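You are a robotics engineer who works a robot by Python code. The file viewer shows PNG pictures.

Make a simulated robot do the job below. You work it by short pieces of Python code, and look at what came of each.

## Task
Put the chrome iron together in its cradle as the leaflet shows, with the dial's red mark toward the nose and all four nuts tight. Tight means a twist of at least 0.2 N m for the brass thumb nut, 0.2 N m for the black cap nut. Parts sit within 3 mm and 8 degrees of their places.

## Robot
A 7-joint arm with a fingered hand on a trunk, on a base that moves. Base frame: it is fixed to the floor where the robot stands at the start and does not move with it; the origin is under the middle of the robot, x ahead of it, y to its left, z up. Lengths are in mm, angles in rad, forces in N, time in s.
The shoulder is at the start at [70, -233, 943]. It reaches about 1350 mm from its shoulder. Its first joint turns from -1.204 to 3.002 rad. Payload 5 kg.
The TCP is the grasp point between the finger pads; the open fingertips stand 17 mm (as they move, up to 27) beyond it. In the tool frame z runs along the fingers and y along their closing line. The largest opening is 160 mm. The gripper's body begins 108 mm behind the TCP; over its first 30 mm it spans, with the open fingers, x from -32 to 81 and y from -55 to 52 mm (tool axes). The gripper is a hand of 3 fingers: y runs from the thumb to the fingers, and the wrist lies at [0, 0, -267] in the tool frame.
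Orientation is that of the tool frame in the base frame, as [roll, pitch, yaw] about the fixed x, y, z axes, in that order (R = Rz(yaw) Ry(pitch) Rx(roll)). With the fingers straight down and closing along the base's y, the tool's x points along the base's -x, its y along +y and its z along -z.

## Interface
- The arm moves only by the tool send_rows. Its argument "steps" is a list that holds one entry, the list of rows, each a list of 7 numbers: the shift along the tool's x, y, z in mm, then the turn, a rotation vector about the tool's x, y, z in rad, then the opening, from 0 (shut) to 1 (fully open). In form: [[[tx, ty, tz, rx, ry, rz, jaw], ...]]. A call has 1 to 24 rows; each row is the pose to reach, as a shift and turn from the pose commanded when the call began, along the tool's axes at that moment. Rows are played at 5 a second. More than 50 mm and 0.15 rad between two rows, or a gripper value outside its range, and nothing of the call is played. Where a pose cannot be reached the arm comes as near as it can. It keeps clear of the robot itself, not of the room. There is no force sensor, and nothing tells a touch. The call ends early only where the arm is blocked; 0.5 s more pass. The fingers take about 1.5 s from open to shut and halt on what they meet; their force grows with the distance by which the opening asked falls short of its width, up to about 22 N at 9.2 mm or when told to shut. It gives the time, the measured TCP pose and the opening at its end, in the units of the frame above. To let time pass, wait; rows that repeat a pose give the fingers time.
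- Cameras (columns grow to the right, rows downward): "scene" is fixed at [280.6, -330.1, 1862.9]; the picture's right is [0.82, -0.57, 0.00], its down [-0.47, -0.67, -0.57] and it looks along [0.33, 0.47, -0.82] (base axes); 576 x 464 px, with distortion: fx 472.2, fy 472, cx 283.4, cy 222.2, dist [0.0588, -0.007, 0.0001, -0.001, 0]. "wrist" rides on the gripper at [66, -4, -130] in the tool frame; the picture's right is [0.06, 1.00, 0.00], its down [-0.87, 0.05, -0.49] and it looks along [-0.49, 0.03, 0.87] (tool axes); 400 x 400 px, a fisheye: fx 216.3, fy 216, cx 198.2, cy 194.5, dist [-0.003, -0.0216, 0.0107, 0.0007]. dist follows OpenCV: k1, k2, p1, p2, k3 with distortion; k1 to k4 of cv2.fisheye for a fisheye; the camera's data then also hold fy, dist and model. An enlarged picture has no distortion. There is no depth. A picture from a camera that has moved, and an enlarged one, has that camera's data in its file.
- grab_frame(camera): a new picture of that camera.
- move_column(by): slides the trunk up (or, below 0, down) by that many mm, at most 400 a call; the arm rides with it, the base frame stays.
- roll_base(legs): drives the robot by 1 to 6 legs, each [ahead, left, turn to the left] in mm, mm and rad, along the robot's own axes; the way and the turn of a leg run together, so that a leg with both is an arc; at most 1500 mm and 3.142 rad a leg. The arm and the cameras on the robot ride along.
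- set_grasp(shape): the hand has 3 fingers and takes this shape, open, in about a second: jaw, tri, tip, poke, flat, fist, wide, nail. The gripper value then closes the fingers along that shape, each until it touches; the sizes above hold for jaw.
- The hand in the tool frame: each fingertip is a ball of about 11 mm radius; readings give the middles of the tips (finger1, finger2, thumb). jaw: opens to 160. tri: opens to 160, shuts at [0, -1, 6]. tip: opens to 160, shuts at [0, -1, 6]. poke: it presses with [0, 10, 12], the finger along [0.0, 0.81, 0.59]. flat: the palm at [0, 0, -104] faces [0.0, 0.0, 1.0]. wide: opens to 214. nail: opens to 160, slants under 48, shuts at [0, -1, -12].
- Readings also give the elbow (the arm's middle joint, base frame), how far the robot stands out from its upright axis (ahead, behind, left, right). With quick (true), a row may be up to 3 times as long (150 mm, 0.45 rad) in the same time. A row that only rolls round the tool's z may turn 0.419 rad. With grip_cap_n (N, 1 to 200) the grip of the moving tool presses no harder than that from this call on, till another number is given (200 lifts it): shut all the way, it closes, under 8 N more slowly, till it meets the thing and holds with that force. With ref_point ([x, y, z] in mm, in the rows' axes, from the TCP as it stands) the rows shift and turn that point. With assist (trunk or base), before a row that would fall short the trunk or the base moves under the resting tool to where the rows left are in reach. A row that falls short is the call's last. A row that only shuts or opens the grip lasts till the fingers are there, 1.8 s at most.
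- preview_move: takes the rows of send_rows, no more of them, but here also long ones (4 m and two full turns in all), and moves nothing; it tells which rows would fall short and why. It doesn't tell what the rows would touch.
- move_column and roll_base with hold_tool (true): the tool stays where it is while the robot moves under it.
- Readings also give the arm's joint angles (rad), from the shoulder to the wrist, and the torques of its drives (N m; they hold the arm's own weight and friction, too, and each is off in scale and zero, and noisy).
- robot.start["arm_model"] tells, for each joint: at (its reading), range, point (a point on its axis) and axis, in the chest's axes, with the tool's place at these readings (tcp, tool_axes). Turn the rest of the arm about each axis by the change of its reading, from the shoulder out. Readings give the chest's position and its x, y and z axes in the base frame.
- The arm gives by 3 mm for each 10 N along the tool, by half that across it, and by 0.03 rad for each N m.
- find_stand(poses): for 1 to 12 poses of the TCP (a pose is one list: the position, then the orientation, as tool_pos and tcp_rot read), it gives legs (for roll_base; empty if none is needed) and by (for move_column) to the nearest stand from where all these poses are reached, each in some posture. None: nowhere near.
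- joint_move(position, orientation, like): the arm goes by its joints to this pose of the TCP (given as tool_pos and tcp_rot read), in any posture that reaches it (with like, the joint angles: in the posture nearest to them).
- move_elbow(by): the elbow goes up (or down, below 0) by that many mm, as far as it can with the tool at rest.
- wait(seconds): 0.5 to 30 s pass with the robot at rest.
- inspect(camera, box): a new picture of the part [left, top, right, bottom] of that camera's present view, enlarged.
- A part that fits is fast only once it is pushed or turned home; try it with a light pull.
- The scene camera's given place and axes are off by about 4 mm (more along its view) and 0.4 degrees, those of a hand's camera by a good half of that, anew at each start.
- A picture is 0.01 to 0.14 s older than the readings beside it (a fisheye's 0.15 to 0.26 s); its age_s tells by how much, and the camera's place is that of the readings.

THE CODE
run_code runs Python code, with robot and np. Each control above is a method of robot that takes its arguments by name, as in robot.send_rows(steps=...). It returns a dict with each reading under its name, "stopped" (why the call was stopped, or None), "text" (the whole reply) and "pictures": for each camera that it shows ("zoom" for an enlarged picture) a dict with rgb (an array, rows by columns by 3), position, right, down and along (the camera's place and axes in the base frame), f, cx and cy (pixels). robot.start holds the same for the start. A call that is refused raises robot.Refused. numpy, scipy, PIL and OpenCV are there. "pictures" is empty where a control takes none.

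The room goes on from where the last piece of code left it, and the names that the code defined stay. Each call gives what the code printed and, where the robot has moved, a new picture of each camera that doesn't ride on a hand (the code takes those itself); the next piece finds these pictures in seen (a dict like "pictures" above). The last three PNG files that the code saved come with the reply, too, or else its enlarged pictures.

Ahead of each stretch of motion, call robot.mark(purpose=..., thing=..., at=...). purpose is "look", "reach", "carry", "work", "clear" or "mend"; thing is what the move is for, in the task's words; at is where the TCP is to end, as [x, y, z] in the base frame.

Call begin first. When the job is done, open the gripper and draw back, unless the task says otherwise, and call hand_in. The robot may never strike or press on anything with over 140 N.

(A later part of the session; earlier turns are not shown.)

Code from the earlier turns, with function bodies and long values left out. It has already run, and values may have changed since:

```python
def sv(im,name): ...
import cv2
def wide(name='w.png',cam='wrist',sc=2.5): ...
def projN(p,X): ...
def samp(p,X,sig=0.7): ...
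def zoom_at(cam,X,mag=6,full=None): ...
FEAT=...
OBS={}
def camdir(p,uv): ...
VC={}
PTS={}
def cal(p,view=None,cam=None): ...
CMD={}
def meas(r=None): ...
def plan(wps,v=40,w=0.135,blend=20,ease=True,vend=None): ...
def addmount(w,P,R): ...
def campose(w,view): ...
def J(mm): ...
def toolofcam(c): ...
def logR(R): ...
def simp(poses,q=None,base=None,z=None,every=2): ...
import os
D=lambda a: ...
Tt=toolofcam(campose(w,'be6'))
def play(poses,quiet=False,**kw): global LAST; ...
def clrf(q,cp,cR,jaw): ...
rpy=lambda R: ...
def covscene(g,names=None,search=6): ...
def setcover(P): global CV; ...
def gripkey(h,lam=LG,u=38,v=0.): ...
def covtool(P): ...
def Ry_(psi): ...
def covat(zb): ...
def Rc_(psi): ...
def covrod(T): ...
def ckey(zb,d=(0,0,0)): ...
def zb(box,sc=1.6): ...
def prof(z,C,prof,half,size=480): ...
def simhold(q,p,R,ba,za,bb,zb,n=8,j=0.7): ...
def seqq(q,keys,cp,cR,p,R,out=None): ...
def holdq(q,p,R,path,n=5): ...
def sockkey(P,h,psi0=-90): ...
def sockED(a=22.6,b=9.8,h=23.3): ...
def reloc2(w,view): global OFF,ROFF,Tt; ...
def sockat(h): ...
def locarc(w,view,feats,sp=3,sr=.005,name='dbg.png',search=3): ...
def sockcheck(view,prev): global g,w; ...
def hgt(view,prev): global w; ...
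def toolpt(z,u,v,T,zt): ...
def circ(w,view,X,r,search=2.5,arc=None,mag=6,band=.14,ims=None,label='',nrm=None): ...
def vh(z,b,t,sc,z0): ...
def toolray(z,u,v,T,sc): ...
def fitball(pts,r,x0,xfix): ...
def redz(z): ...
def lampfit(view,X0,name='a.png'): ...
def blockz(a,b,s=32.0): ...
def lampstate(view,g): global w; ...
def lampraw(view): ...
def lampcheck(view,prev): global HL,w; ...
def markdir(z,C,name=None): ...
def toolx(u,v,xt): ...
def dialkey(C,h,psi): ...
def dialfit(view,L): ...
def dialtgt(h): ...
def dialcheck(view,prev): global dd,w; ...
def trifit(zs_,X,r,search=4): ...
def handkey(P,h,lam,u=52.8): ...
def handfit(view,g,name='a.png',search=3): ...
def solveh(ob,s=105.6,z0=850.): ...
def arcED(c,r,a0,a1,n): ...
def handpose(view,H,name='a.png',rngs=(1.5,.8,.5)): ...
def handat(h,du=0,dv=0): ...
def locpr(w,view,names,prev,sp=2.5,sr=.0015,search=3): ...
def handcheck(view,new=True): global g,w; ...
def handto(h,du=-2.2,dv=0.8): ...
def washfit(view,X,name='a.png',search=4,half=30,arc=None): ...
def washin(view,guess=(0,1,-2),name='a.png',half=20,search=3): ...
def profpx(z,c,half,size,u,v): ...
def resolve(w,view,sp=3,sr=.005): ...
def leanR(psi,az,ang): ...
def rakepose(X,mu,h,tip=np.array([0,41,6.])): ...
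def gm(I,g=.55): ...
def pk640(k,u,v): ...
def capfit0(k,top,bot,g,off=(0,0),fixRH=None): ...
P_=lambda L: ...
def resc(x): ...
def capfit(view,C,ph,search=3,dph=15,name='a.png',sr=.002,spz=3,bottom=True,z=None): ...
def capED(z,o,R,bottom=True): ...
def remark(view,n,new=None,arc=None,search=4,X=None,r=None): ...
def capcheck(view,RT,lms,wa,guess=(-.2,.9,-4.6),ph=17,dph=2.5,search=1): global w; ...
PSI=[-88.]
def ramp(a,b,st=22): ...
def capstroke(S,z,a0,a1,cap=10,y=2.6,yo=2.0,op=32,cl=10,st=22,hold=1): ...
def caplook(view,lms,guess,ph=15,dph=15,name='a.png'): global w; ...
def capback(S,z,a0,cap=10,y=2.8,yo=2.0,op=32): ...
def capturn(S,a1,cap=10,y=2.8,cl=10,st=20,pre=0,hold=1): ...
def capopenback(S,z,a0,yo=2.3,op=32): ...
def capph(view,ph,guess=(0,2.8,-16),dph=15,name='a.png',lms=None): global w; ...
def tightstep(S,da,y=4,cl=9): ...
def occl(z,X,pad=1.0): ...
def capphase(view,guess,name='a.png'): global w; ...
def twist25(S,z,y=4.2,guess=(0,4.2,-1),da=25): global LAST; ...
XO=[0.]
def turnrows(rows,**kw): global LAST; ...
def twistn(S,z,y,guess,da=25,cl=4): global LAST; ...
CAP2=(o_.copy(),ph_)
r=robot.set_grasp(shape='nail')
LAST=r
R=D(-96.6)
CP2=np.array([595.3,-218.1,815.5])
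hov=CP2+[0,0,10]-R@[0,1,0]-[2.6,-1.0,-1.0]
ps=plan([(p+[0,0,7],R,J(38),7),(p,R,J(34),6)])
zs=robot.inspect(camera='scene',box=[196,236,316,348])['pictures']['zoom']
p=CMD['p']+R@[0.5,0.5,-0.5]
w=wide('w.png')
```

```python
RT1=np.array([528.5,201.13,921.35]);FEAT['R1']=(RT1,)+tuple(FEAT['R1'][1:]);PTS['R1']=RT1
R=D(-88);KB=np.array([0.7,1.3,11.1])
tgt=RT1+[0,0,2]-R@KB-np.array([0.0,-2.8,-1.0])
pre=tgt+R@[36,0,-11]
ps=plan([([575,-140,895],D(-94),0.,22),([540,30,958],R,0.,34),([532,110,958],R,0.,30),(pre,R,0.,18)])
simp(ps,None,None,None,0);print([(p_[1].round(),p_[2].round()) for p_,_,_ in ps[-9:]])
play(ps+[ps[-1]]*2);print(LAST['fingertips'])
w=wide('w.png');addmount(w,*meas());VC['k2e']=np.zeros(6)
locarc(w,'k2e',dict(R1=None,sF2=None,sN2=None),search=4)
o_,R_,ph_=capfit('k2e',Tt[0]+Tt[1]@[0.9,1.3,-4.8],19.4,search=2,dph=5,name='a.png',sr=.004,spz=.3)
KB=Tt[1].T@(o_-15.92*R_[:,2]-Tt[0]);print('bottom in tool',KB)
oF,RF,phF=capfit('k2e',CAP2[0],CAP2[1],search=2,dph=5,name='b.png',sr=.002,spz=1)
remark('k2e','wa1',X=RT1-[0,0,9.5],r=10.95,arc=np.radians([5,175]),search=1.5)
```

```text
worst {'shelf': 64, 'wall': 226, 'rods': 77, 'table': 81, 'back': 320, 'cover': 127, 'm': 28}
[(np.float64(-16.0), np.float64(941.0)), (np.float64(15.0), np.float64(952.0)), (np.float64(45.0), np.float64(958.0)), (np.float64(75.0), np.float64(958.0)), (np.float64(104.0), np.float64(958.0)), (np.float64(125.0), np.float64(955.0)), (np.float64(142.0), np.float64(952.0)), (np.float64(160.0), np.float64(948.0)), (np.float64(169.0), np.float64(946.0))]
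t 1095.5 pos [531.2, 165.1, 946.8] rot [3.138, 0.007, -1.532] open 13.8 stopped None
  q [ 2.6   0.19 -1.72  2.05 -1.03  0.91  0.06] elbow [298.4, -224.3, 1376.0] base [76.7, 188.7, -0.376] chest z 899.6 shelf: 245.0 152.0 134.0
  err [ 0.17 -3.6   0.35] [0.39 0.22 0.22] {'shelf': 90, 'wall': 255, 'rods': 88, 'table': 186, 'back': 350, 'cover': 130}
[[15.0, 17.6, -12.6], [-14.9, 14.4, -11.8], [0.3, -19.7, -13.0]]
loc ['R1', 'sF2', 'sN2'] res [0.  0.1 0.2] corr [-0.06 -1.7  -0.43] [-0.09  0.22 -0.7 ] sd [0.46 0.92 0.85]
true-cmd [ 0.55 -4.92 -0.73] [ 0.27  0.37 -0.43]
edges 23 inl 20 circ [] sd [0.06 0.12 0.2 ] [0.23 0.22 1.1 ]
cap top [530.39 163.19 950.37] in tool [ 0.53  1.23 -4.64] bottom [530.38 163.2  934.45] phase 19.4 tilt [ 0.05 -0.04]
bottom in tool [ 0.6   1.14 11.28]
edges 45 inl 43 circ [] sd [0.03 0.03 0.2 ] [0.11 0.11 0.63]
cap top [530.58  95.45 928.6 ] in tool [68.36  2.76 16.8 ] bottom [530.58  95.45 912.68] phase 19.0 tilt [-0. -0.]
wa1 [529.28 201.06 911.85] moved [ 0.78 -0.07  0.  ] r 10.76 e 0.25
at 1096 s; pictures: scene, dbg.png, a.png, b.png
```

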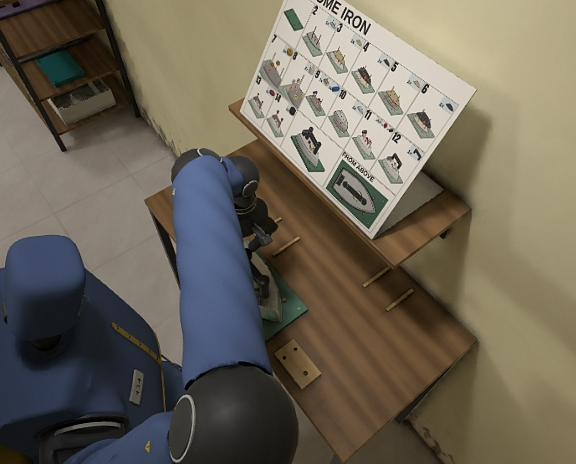

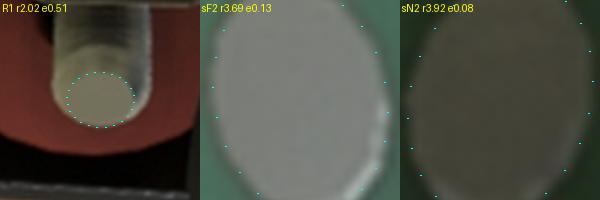

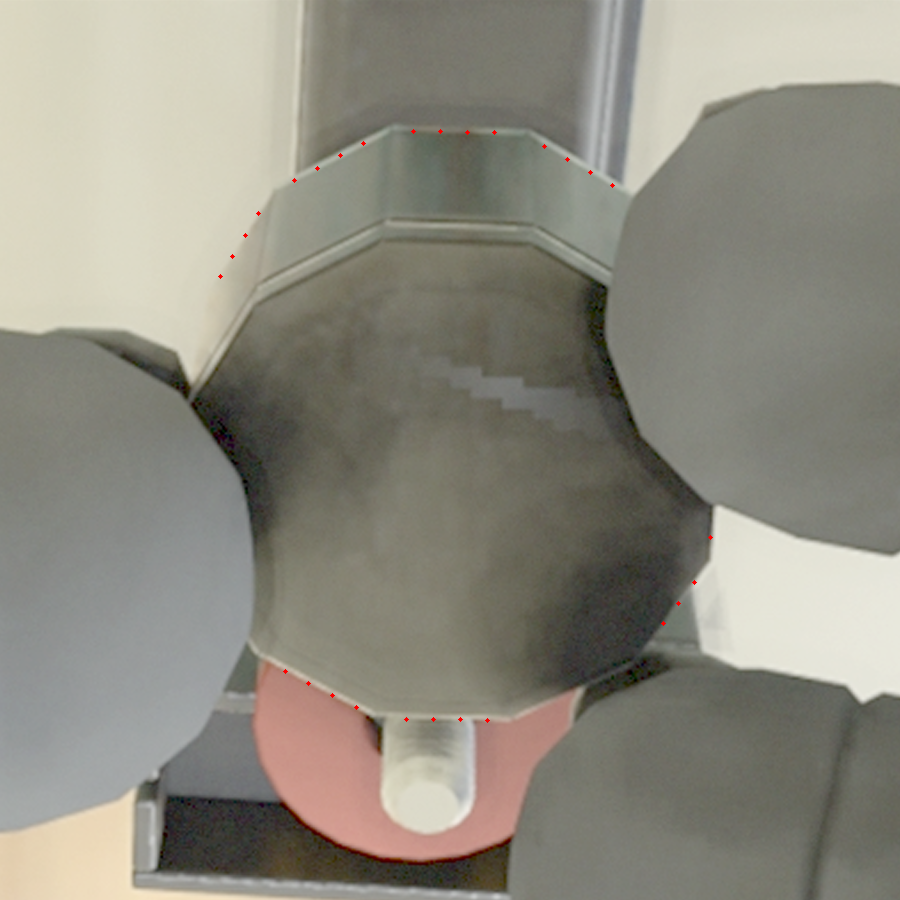

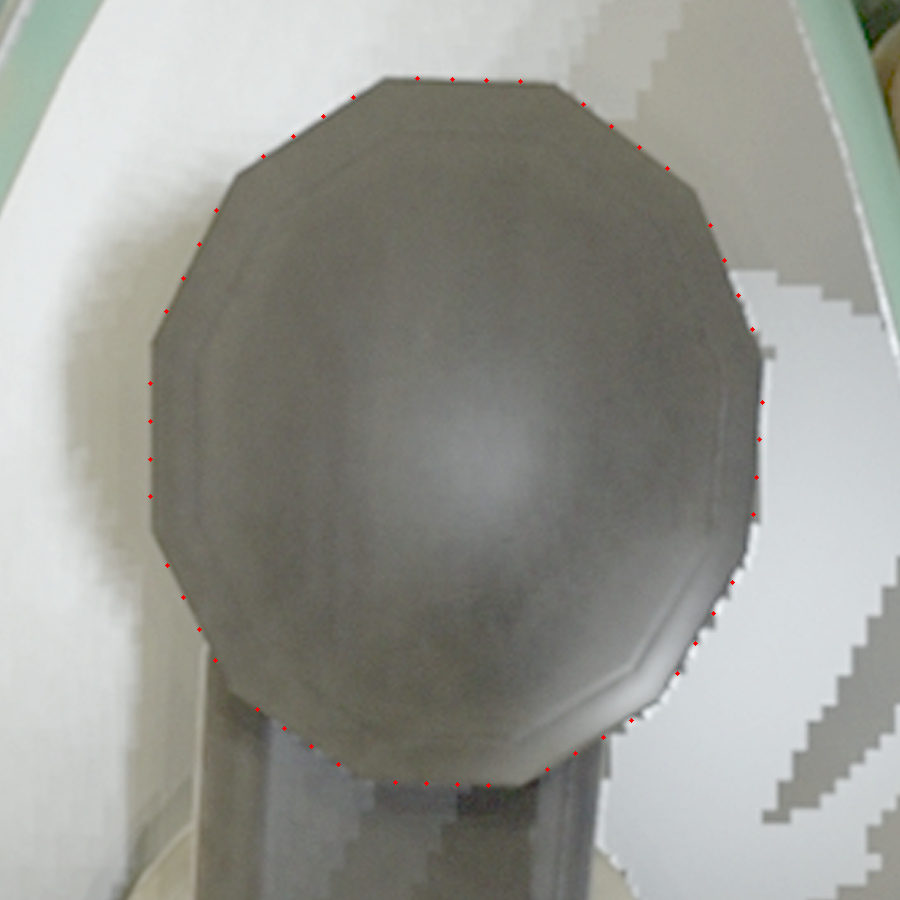

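```python
bot=o_-15.92*R_[:,2]+[0,0.3,0];d=RT1+[0,0,1.6]-bot+[-0.6,0.5,0];p=CMD['p']+d;print(d)
ps=plan([(p+[0,-4,6],R,0.,16),(p+[0,0,3],R,0.,6),(p,R,0.,4)]);play(ps+[ps[-1]]*2);print(LAST['fingertips'])
Rref=Tt[1].copy()
def capcheck1(view,guess=(.6,1.2,-4.7),ph=19.4):
    global w
    w=wide('w.png');os.remove('w.png');addmount(w,*meas());VC[view]=np.zeros(6);fc=cal(w,view);pos0,R0=fc['raw']
    # orientation as in the reference view, place from the front nut
    T=toolofcam(campose(w,view));VC[view][3:]=R0.T@logR(Rref@T[1].T);VC[view][:3]=R0.T@[-0.5,-1.8,-0.4]
    for it in range(2):
        reloc2(w,view);o,_,_=capfit(view,oF,phF,search=3 if it==0 else .6,dph=0,name=None,sr=.002,spz=2);VC[view][:3]+=R0.T@(oF-o)
    reloc2(w,view)
    o,R,ph=capfit(view,Tt[0]+Tt[1]@np.array(guess),ph,search=1.2,dph=2.5,name='a.png',sr=.004,spz=.5)
    bot=o-15.92*R[:,2];print('rod - bottom',RT1-bot)
    z=cal(zoom_at('wrist',RT1,mag=6,full=cal(w,view)),view)
    sv(gm(prof(z,PTS['wa1']-[0,0,3],[(10.9,3),(10.9,0)],22,size=900),.6),'b.png');return o,R,ph
o_,R_,ph_=capcheck1('k2f')
```

```text
[ -2.48  38.13 -11.5 ]
t 1097.0 pos [529.3, 204.4, 936.3] rot [3.138, 0.007, -1.53] open 13.8 stopped None
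  q [ 2.59  0.13 -1.69  2.03 -1.01  0.89  0.13] elbow [317.0, -190.2, 1376.0] base [76.7, 188.7, -0.376] chest z 899.4 shelf: 239.0 147.0 133.0
  err [ 0.75 -2.42  1.35] [0.39 0.22 0.34] {'shelf': 95, 'wall': 255, 'rods': 76, 'table': 175, 'back': 357, 'cover': 119}
[[15.0, 17.6, -12.6], [-14.9, 14.4, -11.8], [0.3, -19.7, -13.0]]
true-cmd [ 0.19 -2.65 -0.2 ] [ 0.27  0.37 -0.43]
edges 37 inl 36 circ [] sd [0.03 0.08 0.21] [0.11 0.11 0.65]
cap top [530.16  96.71 927.39] in tool [107.5    1.49   6.85] bottom [530.16  96.72 911.47] phase 18.8 tilt [-0.01 -0.02]
true-cmd [ 0.62 -3.91  1.02] [ 0.27  0.37 -0.43]
edges 38 inl 38 circ [] sd [0.03 0.08 0.2 ] [0.11 0.11 0.65]
cap top [530.55  95.49 928.73] in tool [107.45   1.53   6.72] bottom [530.55  95.5  912.81] phase 18.9 tilt [ 0.   -0.01]
true-cmd [ 0.65 -3.96  0.89] [ 0.27  0.37 -0.43]
edges 27 inl 25 circ [] sd [0.06 0.13 0.22] [0.23 0.22 1.02]
cap top [527.94 201.96 940.56] in tool [ 0.85  1.32 -4.72] bottom [527.95 201.96 924.64] phase 18.7 tilt [-0.04 -0.  ]
rod - bottom [ 0.55 -0.83 -3.29]
at 1097 s; pictures: scene, a.png, b.png
```

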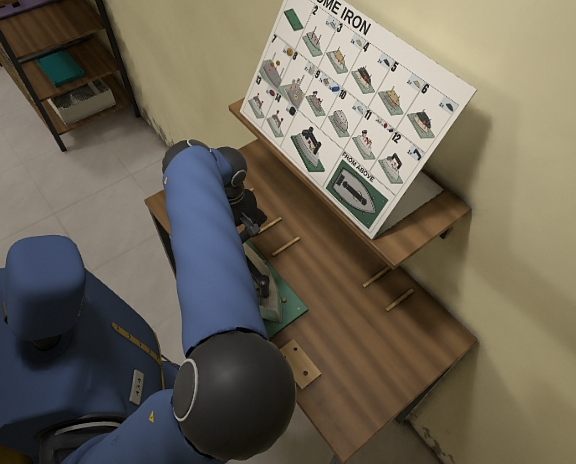

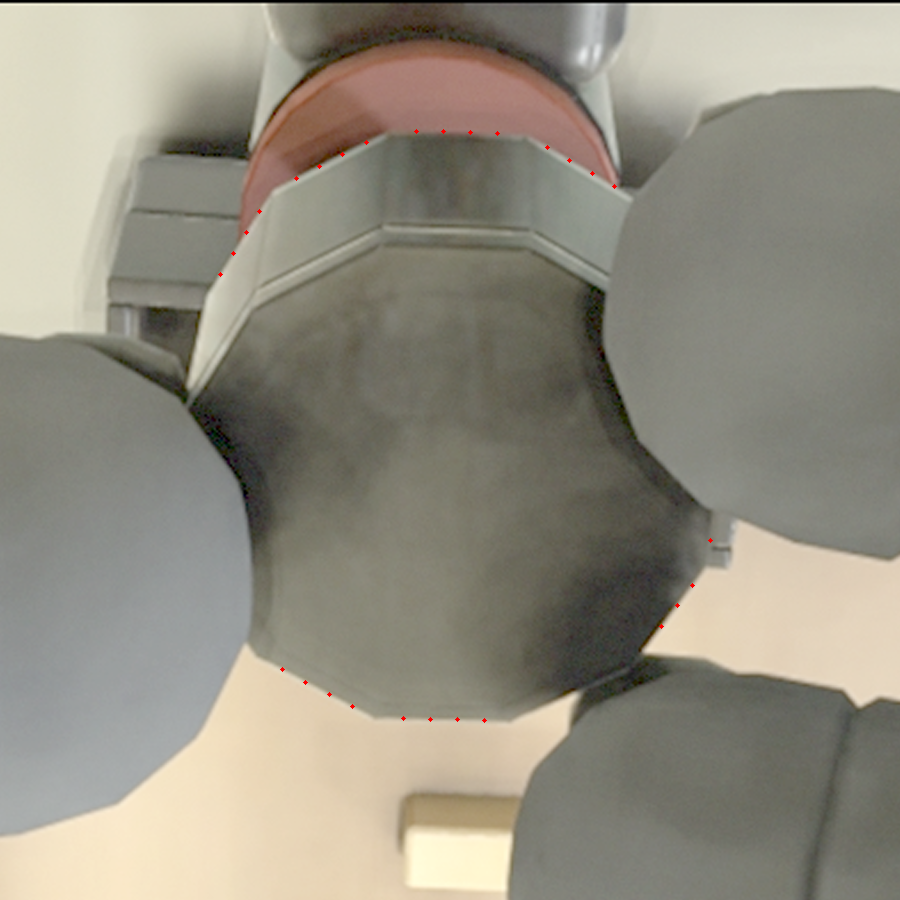

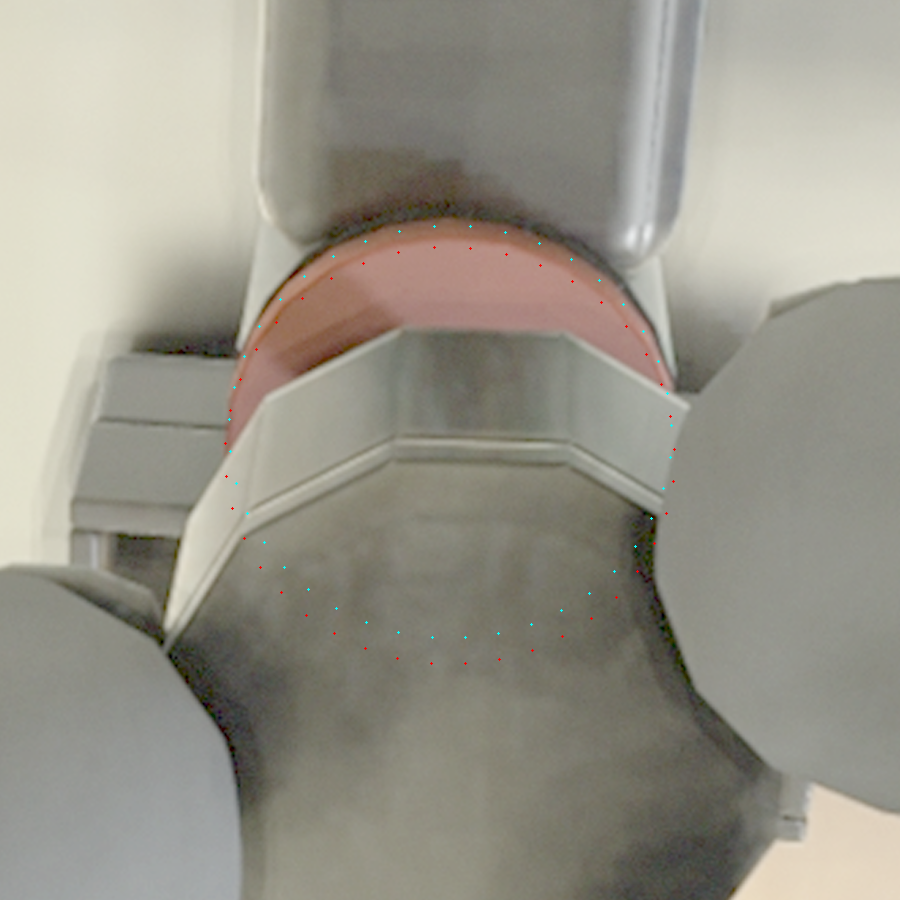

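```python
p=CMD['p']+[0.3,-1.0,-2.0]
play([(p+[0,0,1],R,0.)]+[(p,R,0.)]*3);print(LAST['fingertips'])
o_,R_,ph_=capcheck1('k2g')
```

```text
t 1097.9 pos [530.5, 204.9, 933.8] rot [3.138, 0.007, -1.53] open 13.5 stopped None
  q [ 2.58  0.13 -1.69  2.03 -1.    0.89  0.13] elbow [321.0, -193.5, 1371.8] base [76.7, 188.7, -0.376] chest z 899.4 shelf: 237.0 145.0 132.0
  err [ 1.65 -0.92  0.85] [0.39 0.22 0.34] {'shelf': 94, 'wall': 254, 'rods': 76, 'table': 173, 'back': 357, 'cover': 117}
[[14.4, 16.5, -11.6], [-14.9, 14.4, -11.8], [0.3, -19.7, -13.0]]
true-cmd [ 1.29 -2.15 -0.6 ] [ 0.27  0.37 -0.43]
edges 35 inl 35 circ [] sd [0.03 0.08 0.21] [0.11 0.11 0.71]
cap top [530.35  96.52 929.05] in tool [107.14   2.71   2.79] bottom [530.36  96.53 913.13] phase 18.2 tilt [-0.03 -0.04]
true-cmd [ 1.52 -3.22 -1.05] [ 0.27  0.37 -0.43]
edges 35 inl 35 circ [] sd [0.03 0.08 0.21] [0.11 0.11 0.72]
cap top [530.59  95.47 928.67] in tool [107.11   2.71   2.73] bottom [530.59  95.48 912.75] phase 18.4 tilt [-0.03 -0.04]
true-cmd [ 1.52 -3.24 -1.11] [ 0.27  0.37 -0.43]
edges 26 inl 25 circ [] sd [0.06 0.13 0.22] [0.23 0.22 1.03]
cap top [529.17 201.69 936.63] in tool [ 0.83  1.25 -4.78] bottom [529.18 201.68 920.71] phase 19.8 tilt [-0.03  0.01]
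rod - bottom [-0.68 -0.55  0.64]
at 1098 s; pictures: scene, a.png, b.png
```

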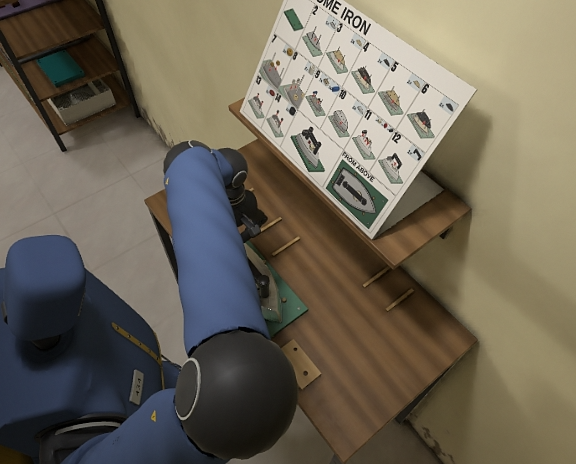

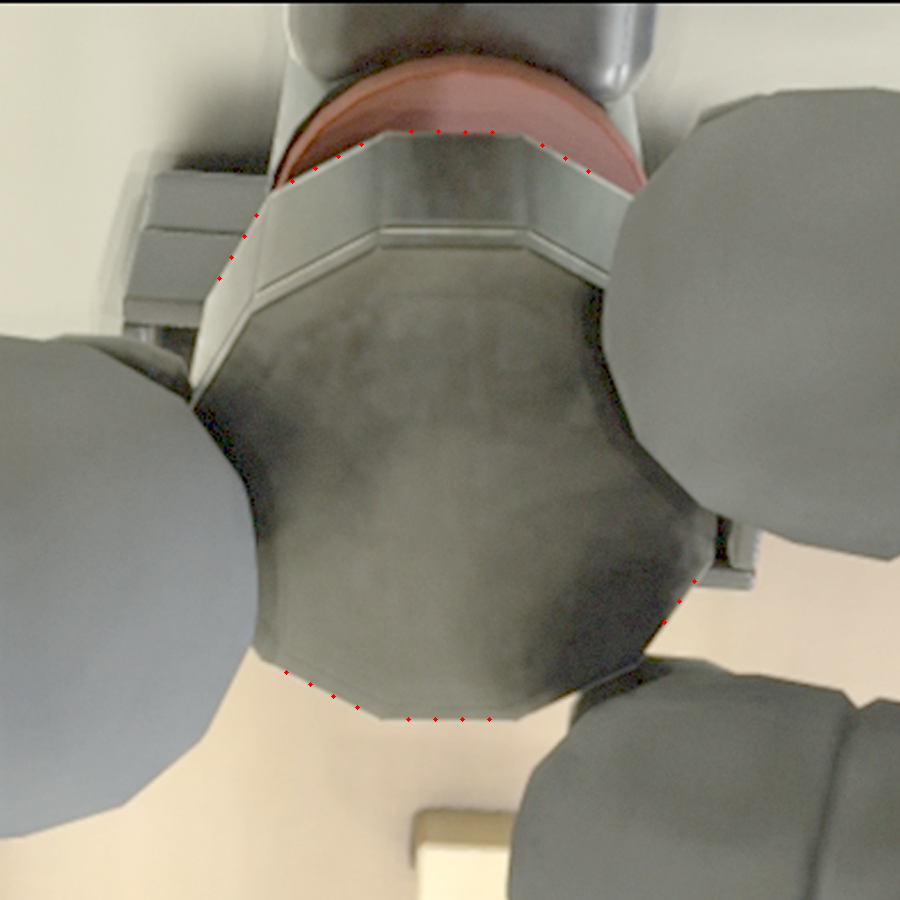

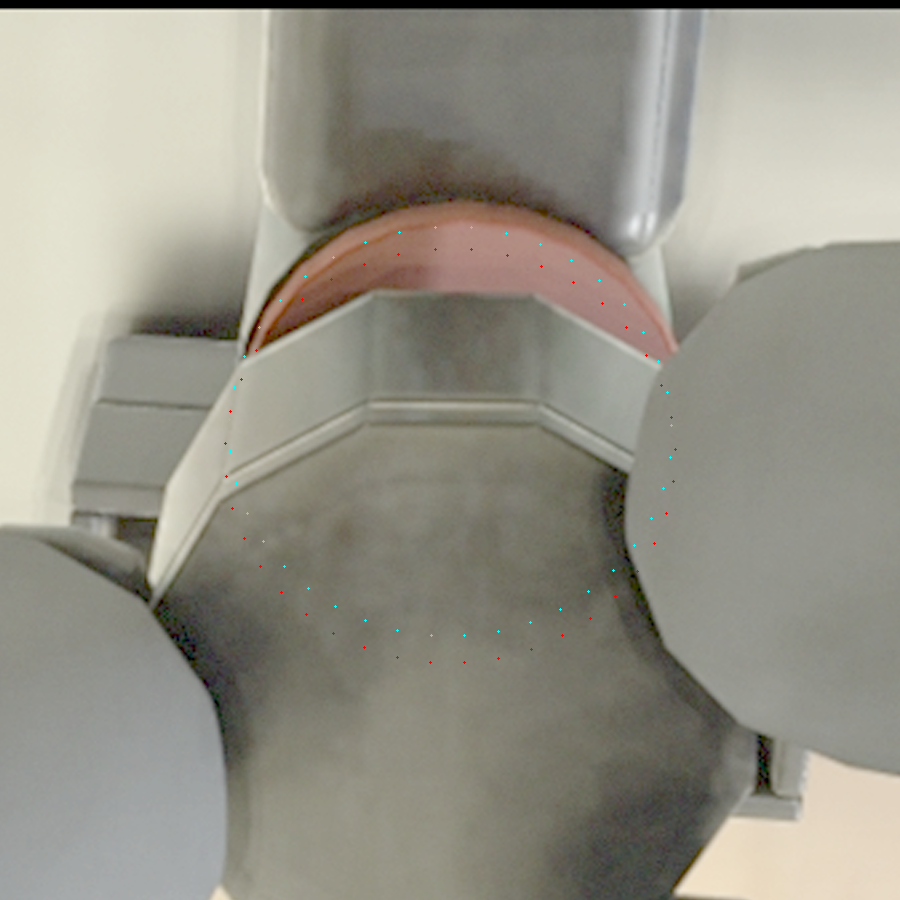

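```python
PTS['capF']=oF.copy()
def capcheck1(view,guess=(.8,1.25,-4.75),ph=19.4,new=True):
    global w
    if new:
        w=wide('w.png');os.remove('w.png');addmount(w,*meas())
    VC[view]=np.zeros(6);pos0,R0=cal(w,view)['raw'];VC[view][:3]=R0.T@[-0.5,-1.8,-0.4];VC[view][3:]=R0.T@np.radians([-.09,.2,-.7]);reloc2(w,view)
    z=cal(zoom_at('wrist',oF-[0,0,4],mag=6,full=cal(w,view)),view)
    o,_,_=capfit(view,oF,phF,search=3,dph=0,name=None,sr=.002,spz=2,z=z);ob={'capF':(camdir(z,projN(z,o)),z['f'])}
    X=PTS['wa1'];z=cal(zoom_at('wrist',X,mag=6,full=cal(w,view)),view);zr=redz(z)
    # outer edge of the red: the washer's lower rim on the near side
    Xb=X-[0,0,2.8];best=None
    g=np.arange(-3,3.01,.1);G=np.stack(np.meshgrid(g,g,[0]),-1).reshape(-1,3);an=np.radians(np.linspace(-135,-45,31));Dv=np.stack([np.cos(an),np.sin(an),0*an],1)
    red=lambda A:(A[...,0]-A[...,1])/(A[...,0]+A[...,1]+10)
    s=(red(samp(z,Xb+G[:,None]+Dv*10.7))-red(samp(z,Xb+G[:,None]+Dv*11.1))).mean(1);Y=Xb+G[s.argmax()];print('rim score %.2f'%s.max())
    PTS['wa1b']=Xb;ob['wa1b']=(camdir(z,projN(z,Y)),z['f']);OBS[view]=dict(cam='wrist',pos=pos0,R=R0,f=ob);resolve(w,view,sr=.003)
    o,R,ph=capfit(view,Tt[0]+Tt[1]@np.array(guess),ph,search=1.2,dph=2.5,name='a.png',sr=.004,spz=.3)
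    bot=o-15.92*R[:,2];print('rod - bottom',RT1-bot)
    z=cal(zoom_at('wrist',RT1,mag=6,full=cal(w,view)),view)
    sv(gm(prof(z,PTS['wa1']-[0,0,3],[(10.9,3),(10.9,0)],22,size=900),.6),'b.png');return o,R,ph
o_,R_,ph_=capcheck1('k2g',new=False)
```

```text
true-cmd [ 1.3  -1.88 -0.46] [ 0.39  0.31 -0.31]
edges 35 inl 32 circ [] sd [0.03 0.1  0.24] [0.11 0.11 0.73]
cap top [530.56  96.59 928.44] in tool [107.35   2.73   3.31] bottom [530.57  96.59 912.52] phase 19.0 tilt [-0.04 -0.03]
rim score 0.18
loc ['capF', 'wa1b'] res [0.5 0.3] corr [-0.57 -2.71  1.06] [-0.05  0.02 -0.97]
true-cmd [ 1.96 -2.67  1.02] [ 0.44  0.13 -0.59]
edges 26 inl 25 circ [] sd [0.06 0.11 0.19] [0.23 0.22 1.02]
cap top [529.63 202.28 938.76] in tool [ 0.81  1.22 -4.79] bottom [529.64 202.27 922.84] phase 19.7 tilt [-0.05  0.01]
rod - bottom [-1.14 -1.14 -1.49]
at 1098 s; pictures: a.png, b.png
```

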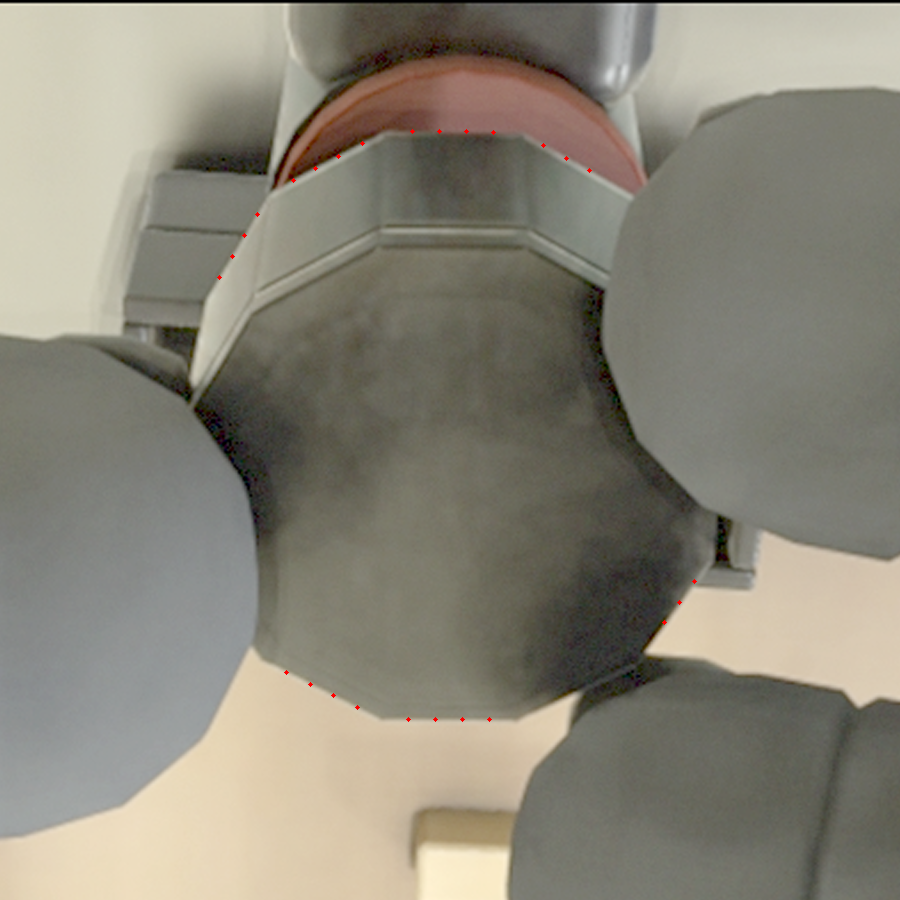

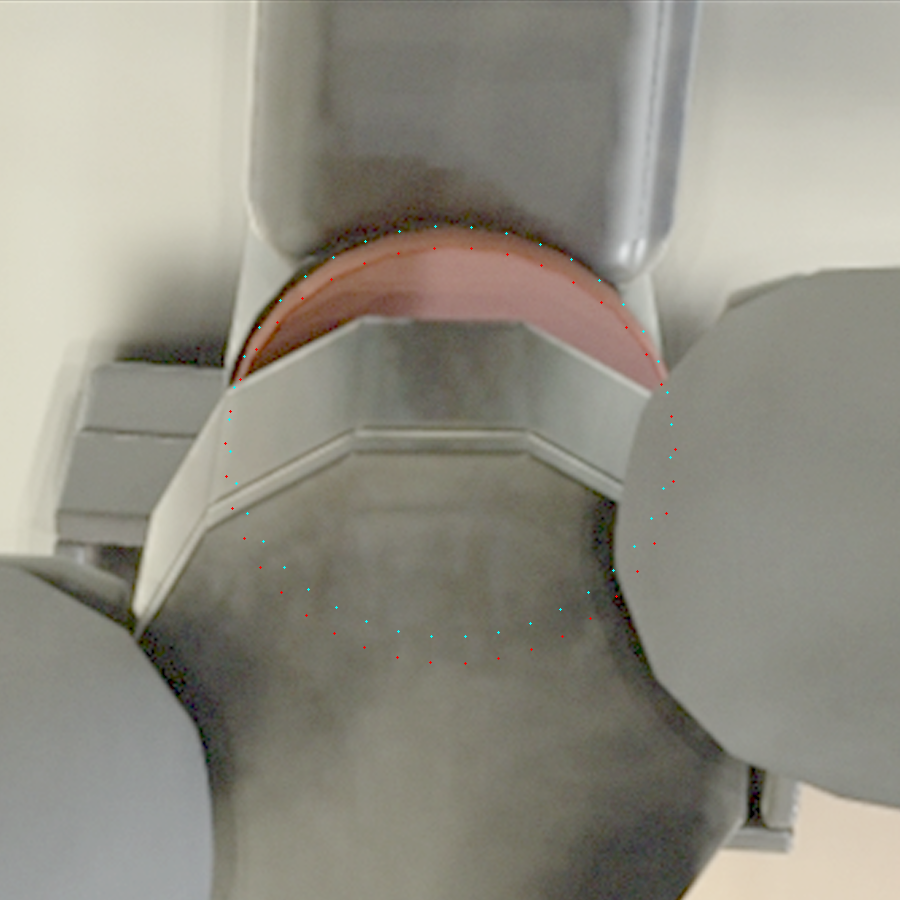

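```python
p=CMD['p']+[-0.65,-1.2,-0.2]
play([(p,R,0.)]*3);print(LAST['fingertips'])
o_,R_,ph_=capcheck1('k2h')
```

```text
t 1098.9 pos [528.8, 203.4, 934.2] rot [3.138, 0.007, -1.53] open 13.5 stopped None
  q [ 2.58  0.13 -1.69  2.03 -1.01  0.89  0.13] elbow [320.1, -197.1, 1372.4] base [76.7, 188.7, -0.376] chest z 899.4 shelf: 237.0 145.0 132.0
  err [ 0.6  -1.22  1.45] [0.39 0.22 0.34] {'shelf': 94, 'wall': 254, 'rods': 76, 'table': 174, 'back': 357, 'cover': 118}
[[14.4, 16.5, -11.6], [-14.9, 14.4, -11.8], [0.3, -19.7, -13.0]]
true-cmd [ 1.2  -1.78  0.23] [ 0.39  0.34 -0.41]
edges 36 inl 35 circ [] sd [0.03 0.09 0.23] [0.11 0.11 0.69]
cap top [529.95  96.25 928.48] in tool [106.6    2.38   3.78] bottom [529.96  96.26 912.56] phase 18.6 tilt [-0.01 -0.02]
rim score 0.18
loc ['capF', 'wa1b'] res [0.4 0.2] corr [-0.1  -2.4   0.87] [-0.04 -0.02 -0.91]
true-cmd [ 2.32 -2.26  1.54] [ 0.44  0.12 -0.62]
edges 25 inl 24 circ [] sd [0.06 0.12 0.19] [0.23 0.22 1.09]
cap top [529.35 201.47 938.98] in tool [ 0.83  1.2  -4.7 ] bottom [529.37 201.47 923.06] phase 19.8 tilt [-0.04 -0.  ]
rod - bottom [-0.87 -0.34 -1.71]
at 1099 s; pictures: scene, a.png, b.png
```

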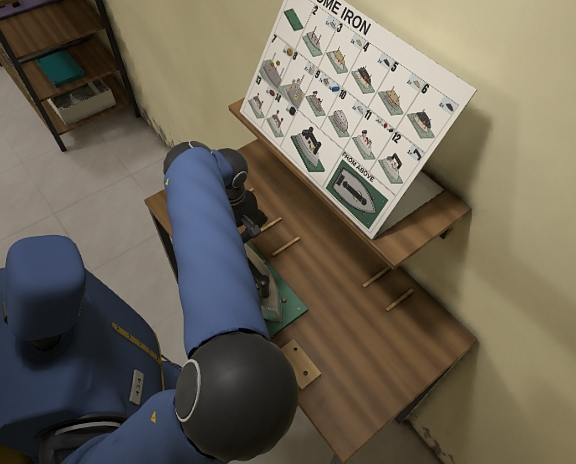

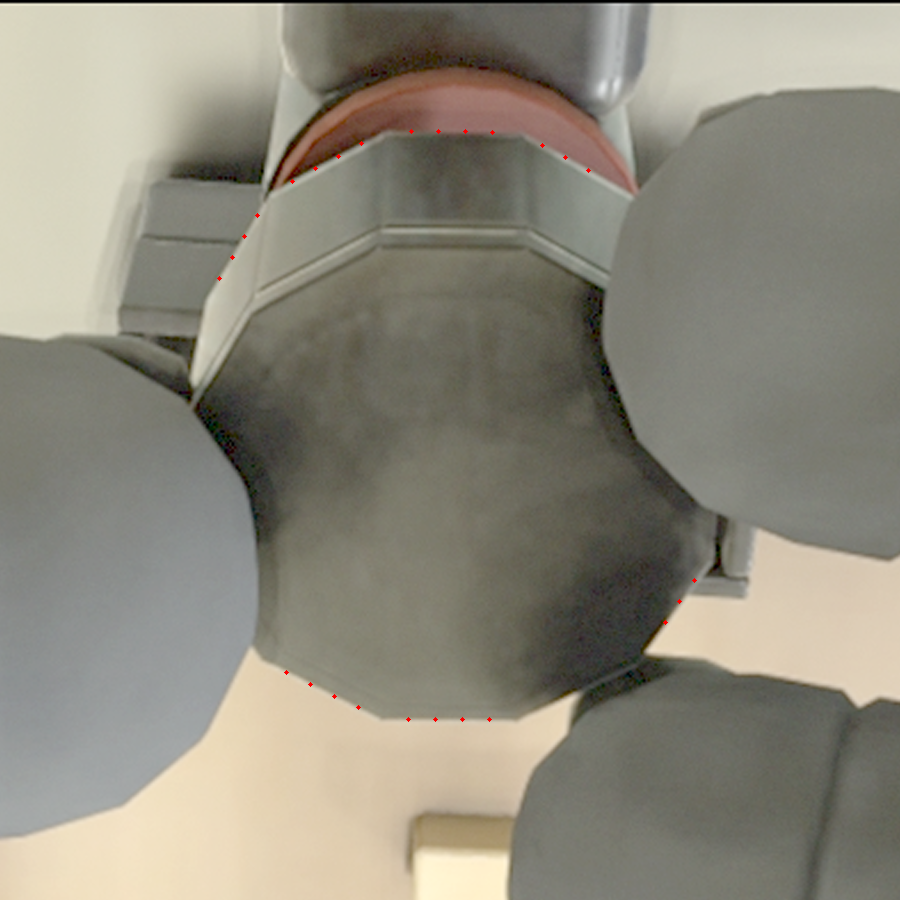

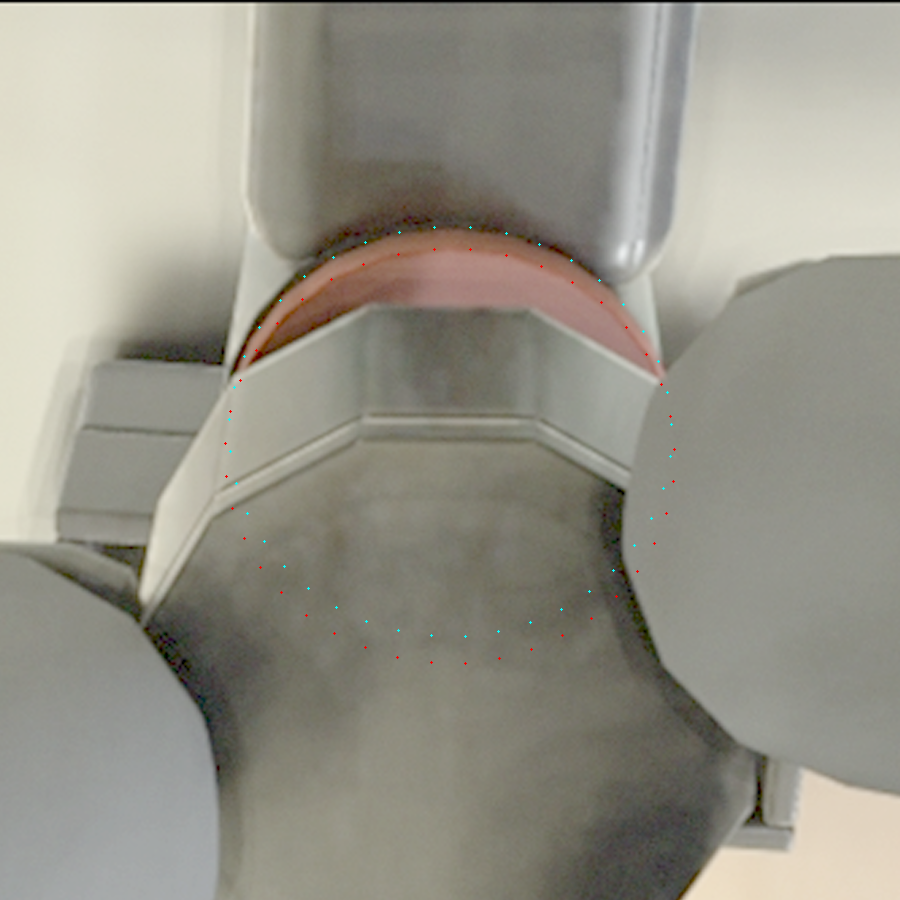

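```python
p0=CMD['p']+[-0.8,-0.5,0]
play([(p0+[0,0,-d],R,0.) for d in (0.4,1.4,2.6,3.8,5,5,5)]);print(LAST['fingertips'],LAST['joint torques'])
o_,R_,ph_=capcheck1('k2i')
```

```text
t 1100.4 pos [527.8, 203.7, 928.4] rot [3.14, 0.009, -1.53] open 13.6 stopped None
  q [ 2.58  0.13 -1.69  2.04 -1.    0.88  0.14] elbow [322.6, -197.9, 1372.2] base [76.7, 188.7, -0.376] chest z 899.4 shelf: 235.0 144.0 133.0
  err [ 0.4  -0.42  0.65] [0.51 0.11 0.34] {'shelf': 95, 'wall': 255, 'rods': 71, 'table': 168, 'back': 358, 'cover': 112}
[[14.4, 16.5, -11.6], [-14.9, 14.4, -11.8], [0.3, -19.7, -13.0]] [29.59, 11.45, 11.03, -13.66, -0.34, 0.39, -0.15]
true-cmd [ 1.93 -2.35 -0.12] [ 0.35  0.26 -0.47]
edges 38 inl 37 circ [] sd [0.03 0.08 0.2 ] [0.11 0.11 0.67]
cap top [530.84  96.01 927.64] in tool [105.76   1.32  -0.66] bottom [530.85  96.01 911.72] phase 19.0 tilt [-0.01 -0.01]
rim score 0.15
loc ['capF', 'wa1b'] res [0.4 0.2] corr [-0.95 -2.53  0.84] [-0.04  0.01 -0.93]
true-cmd [ 2.16 -2.94  1.16] [ 0.4   0.08 -0.69]
edges 21 inl 20 circ [] sd [0.07 0.12 0.2 ] [0.23 0.22 1.31]
cap top [528.51 200.37 933.57] in tool [ 0.75  1.08 -4.66] bottom [528.53 200.37 917.65] phase 19.0 tilt [-0.09  0.  ]
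rod - bottom [-0.03  0.76  3.7 ]
at 1101 s; pictures: scene, a.png, b.png
```

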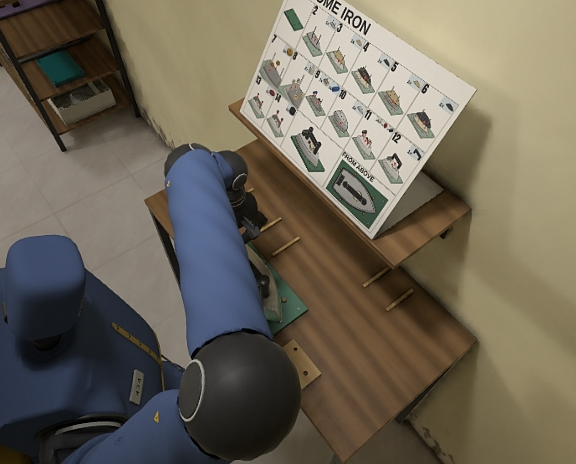

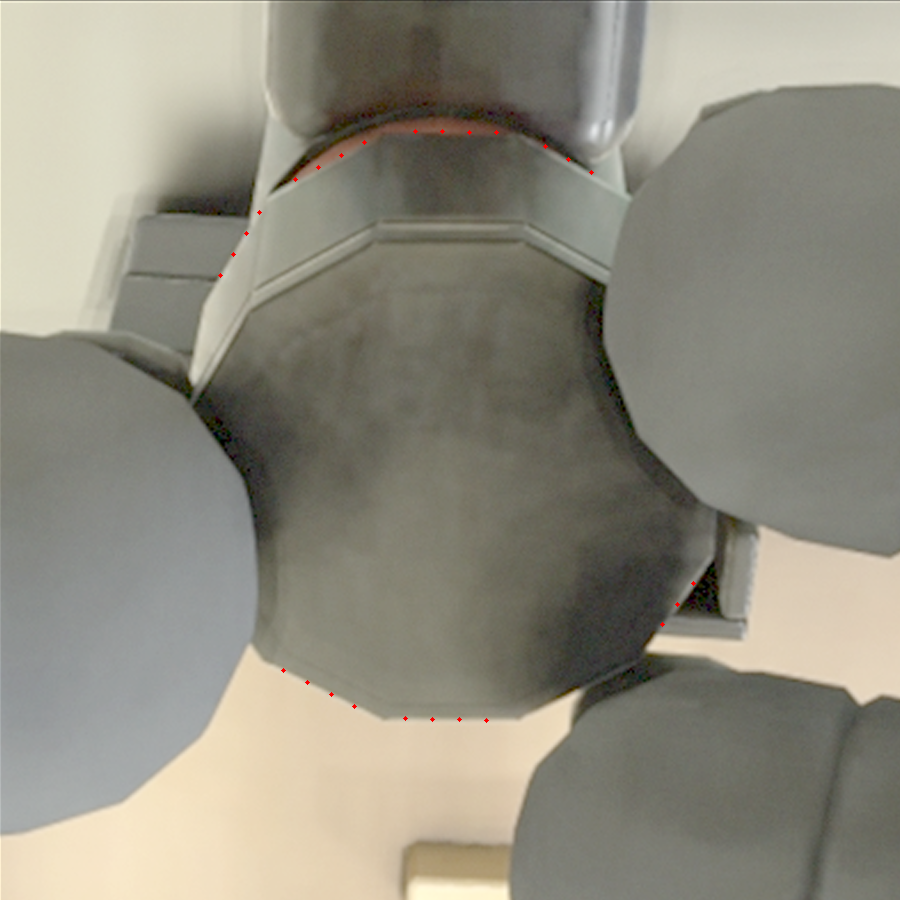

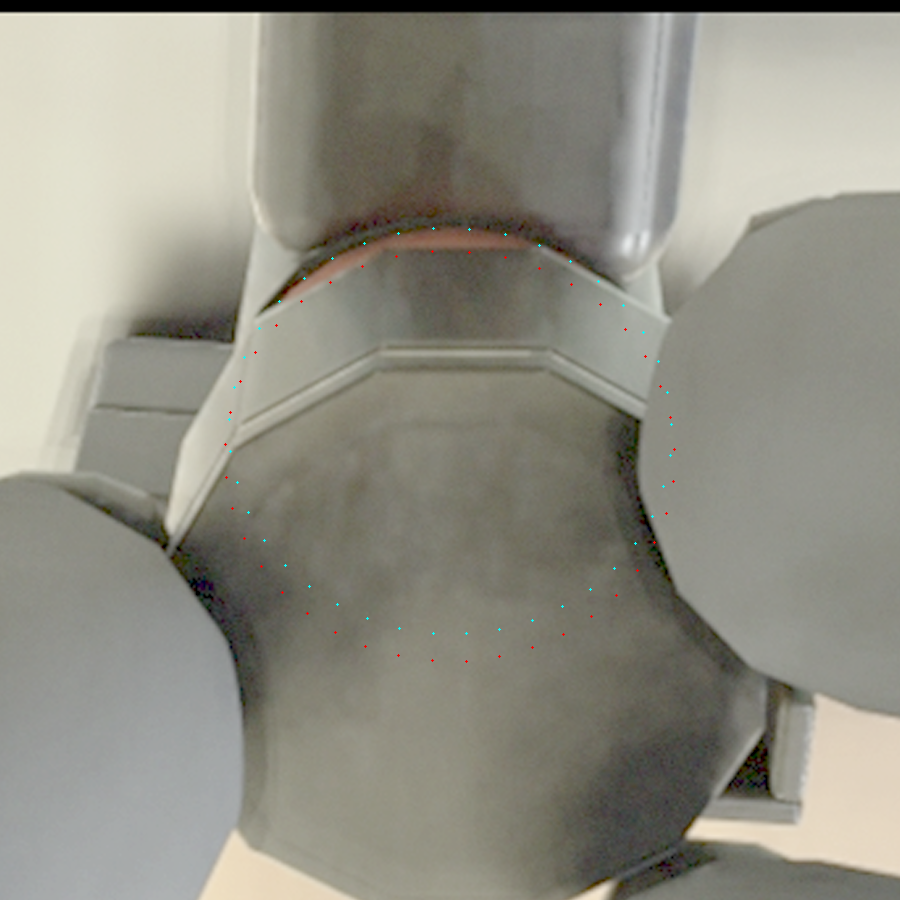

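```python
p0=CMD['p']+[0,0.7,0]
play([(p0+[0,0,-d],R,0.) for d in (0.6,1.8,3,3.8,3.8,3.8)]);print(LAST['fingertips'],LAST['joint torques'])
w=wide('w.png');os.remove('w.png');addmount(w,*meas());VC['k2j']=VC['k2i'].copy();reloc2(w,'k2j')
o,_,_=capfit('k2j',oF,phF,search=3,dph=0,name=None,sr=.002,spz=2)
o_,R_,ph_=capfit('k2j',Tt[0]+Tt[1]@[.7,1,-5],19,search=1.5,dph=5,name='a.png',sr=.004,spz=.6);print('rel. to front nut',o_-o)
```

```text
t 1102.4 pos [529.1, 202.9, 926.1] rot [3.14, 0.009, -1.532] open 13.2 stopped None
  q [ 2.57  0.13 -1.69  2.04 -1.    0.87  0.14] elbow [324.3, -198.2, 1370.5] base [76.7, 188.7, -0.376] chest z 899.4 shelf: 233.0 143.0 133.0
  err [ 1.7  -1.92  2.15] [0.51 0.11 0.22] {'shelf': 94, 'wall': 255, 'rods': 70, 'table': 166, 'back': 359, 'cover': 110}
[[14.4, 18.7, -11.9], [-15.5, 15.9, -10.6], [0.3, -20.1, -14.2]] [27.88, 7.48, 12.04, -12.26, 0.7, 0.5, -0.09]
true-cmd [ 1.09 -2.32  3.94] [ 0.46  0.22 -0.73]
edges 36 inl 36 circ [] sd [0.03 0.09 0.21] [0.11 0.11 0.69]
cap top [529.41  96.39 929.99] in tool [106.08   1.45  -2.95] bottom [529.42  96.4  914.07] phase 19.1 tilt [-0.03 -0.03]
edges 29 inl 29 circ [] sd [0.06 0.13 0.21] [0.23 0.22 0.96]
cap top [527.32 201.1  933.41] in tool [ 1.34  1.23 -5.52] bottom [527.35 201.09 917.49] phase 20.7 tilt [-0.1   0.01]
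rel. to front nut [ -2.09 104.7    3.42]
at 1102 s; pictures: scene, a.png
```

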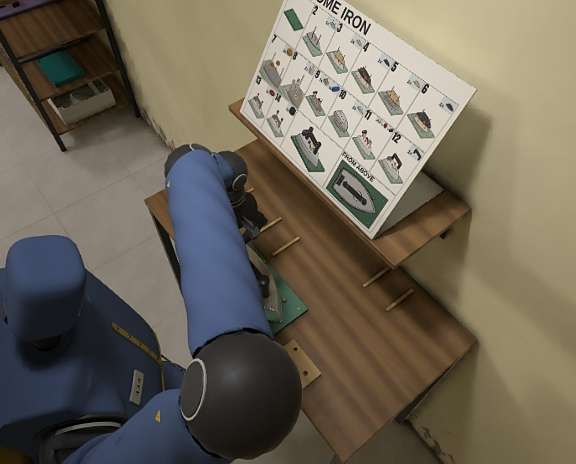

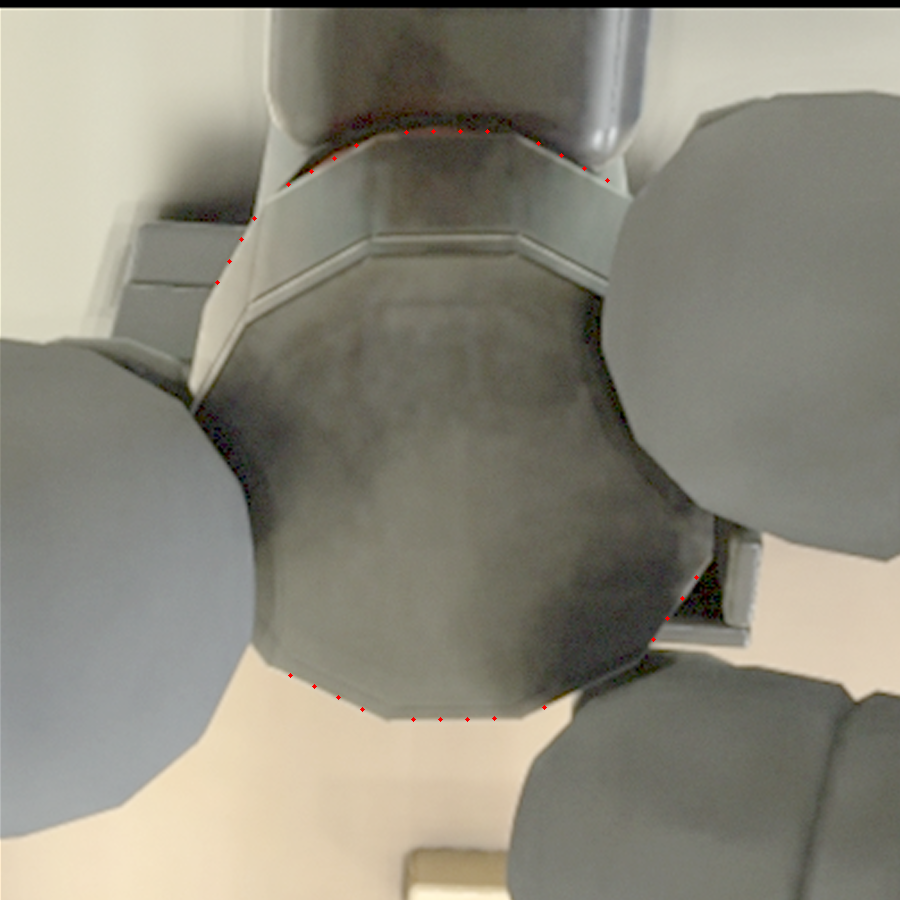

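```python
robot.mark(purpose='work',thing='second black cap nut',at=[528.5,201.1,927])
PSI[0]=-88.;XO[0]=0.9
S1=(CMD['p']+CMD['R']@[0.9,1.2,0])[:2];z0=CMD['p'][2];print(S1,z0)
turnrows([(S1,z0-(-88-a)/360,a,1.2,0) for a in list(ramp(-88,-238,18))+[-238]],grip_cap_n=10)
XO[0]=0.
A=list(ramp(-238,76,24.5))
rows=[(S1,z0-.4,-238,1.5,26,.6),(S1,z0,-238,1.8,34,.3)]+[(S1,z0+(931.5-z0)*min(1,(i+1)/8),a,2+i/len(A),34) for i,a in enumerate(A)]
turnrows(rows,grip_cap_n=200)
r=robot.set_grasp(shape='jaw');LAST=r;CMD['jaw']=1.0
z_=930.5
turnrows([(S1,931.5,76,3,125),(S1,931.5,76,3,95),(S1,931,76,3,65),(S1,z_,76,3.3,42),(S1,z_,76,3.5,30),(S1,z_,76,3.5,30),(S1,z_,76,3.5,30)],grip_cap_n=200)
w=wide('w.png');addmount(w,*meas());VC['k2k']=np.zeros(6);reloc2(w,'k2k')
o_,R_,ph_=capfit('k2k',Tt[0]+Tt[1]@[0,3.5,-1],15,search=3.5,dph=15,name='a.png',sr=.004,spz=2);print('expected phase',(20.7-150)%30)
o,_,_=capfit('k2k',oF+[0,2,-1],phF,search=4,dph=2.5,name=None,sr=.002,spz=2);print('rel. to front nut',o_-o)
```

```text
[526.23 203.88] 923.952749916697
t 1105.0 psi -238 err [ 2.21 -2.18  3.46] [ 0.3  -0.05  0.33] open 12.6 q7 2.704 tq [31.66, 8.48, 12.2, -10.72, -0.24, 0.42, -0.41] [[15.4, 17.7, -10.6], [-15.0, 16.2, -10.7], [-0.9, -18.9, -13.9]]
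t 1110.5 psi 76.0 err [ 2.41 -2.49 -0.7 ] [ 0.37 -0.18  0.26] open 33.0 q7 -2.615 tq [24.2, 12.21, 7.49, -15.86, -0.04, 0.01, -0.11] [[15.8, 26.6, -11.4], [-14.9, 27.5, -11.0], [-0.4, -29.9, -12.7]]
t 1116.2 psi 76 err [ 1.76 -1.53  1.1 ] [ 0.33 -0.12  0.09] open 29.7 q7 -2.609 tq [24.06, 12.16, 7.78, -16.26, 0.16, -0.15, -0.18] [[14.8, 25.2, 6.5], [-15.0, 26.0, 5.8], [-0.2, -25.7, 5.3]]
true-cmd [ 1.97 -0.46  0.33] [ 0.4  -0.13  0.07]
edges 44 inl 37 circ [] sd [0.04 0.13 0.22] [0.22 0.2  0.84]
cap top [528.6  203.62 931.25] in tool [ 0.29  3.84 -0.42] bottom [528.61 203.59 915.33] phase 23.9 tilt [-0.04  0.1 ]
expected phase 20.69999999999999
edges 39 inl 37 circ [] sd [0.04 0.25 0.2 ] [0.11 0.11 0.97]
cap top [532.34  98.97 928.  ] in tool [-100.4    32.67    2.11] bottom [532.34  98.96 912.08] phase 19.4 tilt [0.01 0.03]
rel. to front nut [ -3.74 104.65   3.25]
at 1116 s; pictures: scene, w.png, a.png
```

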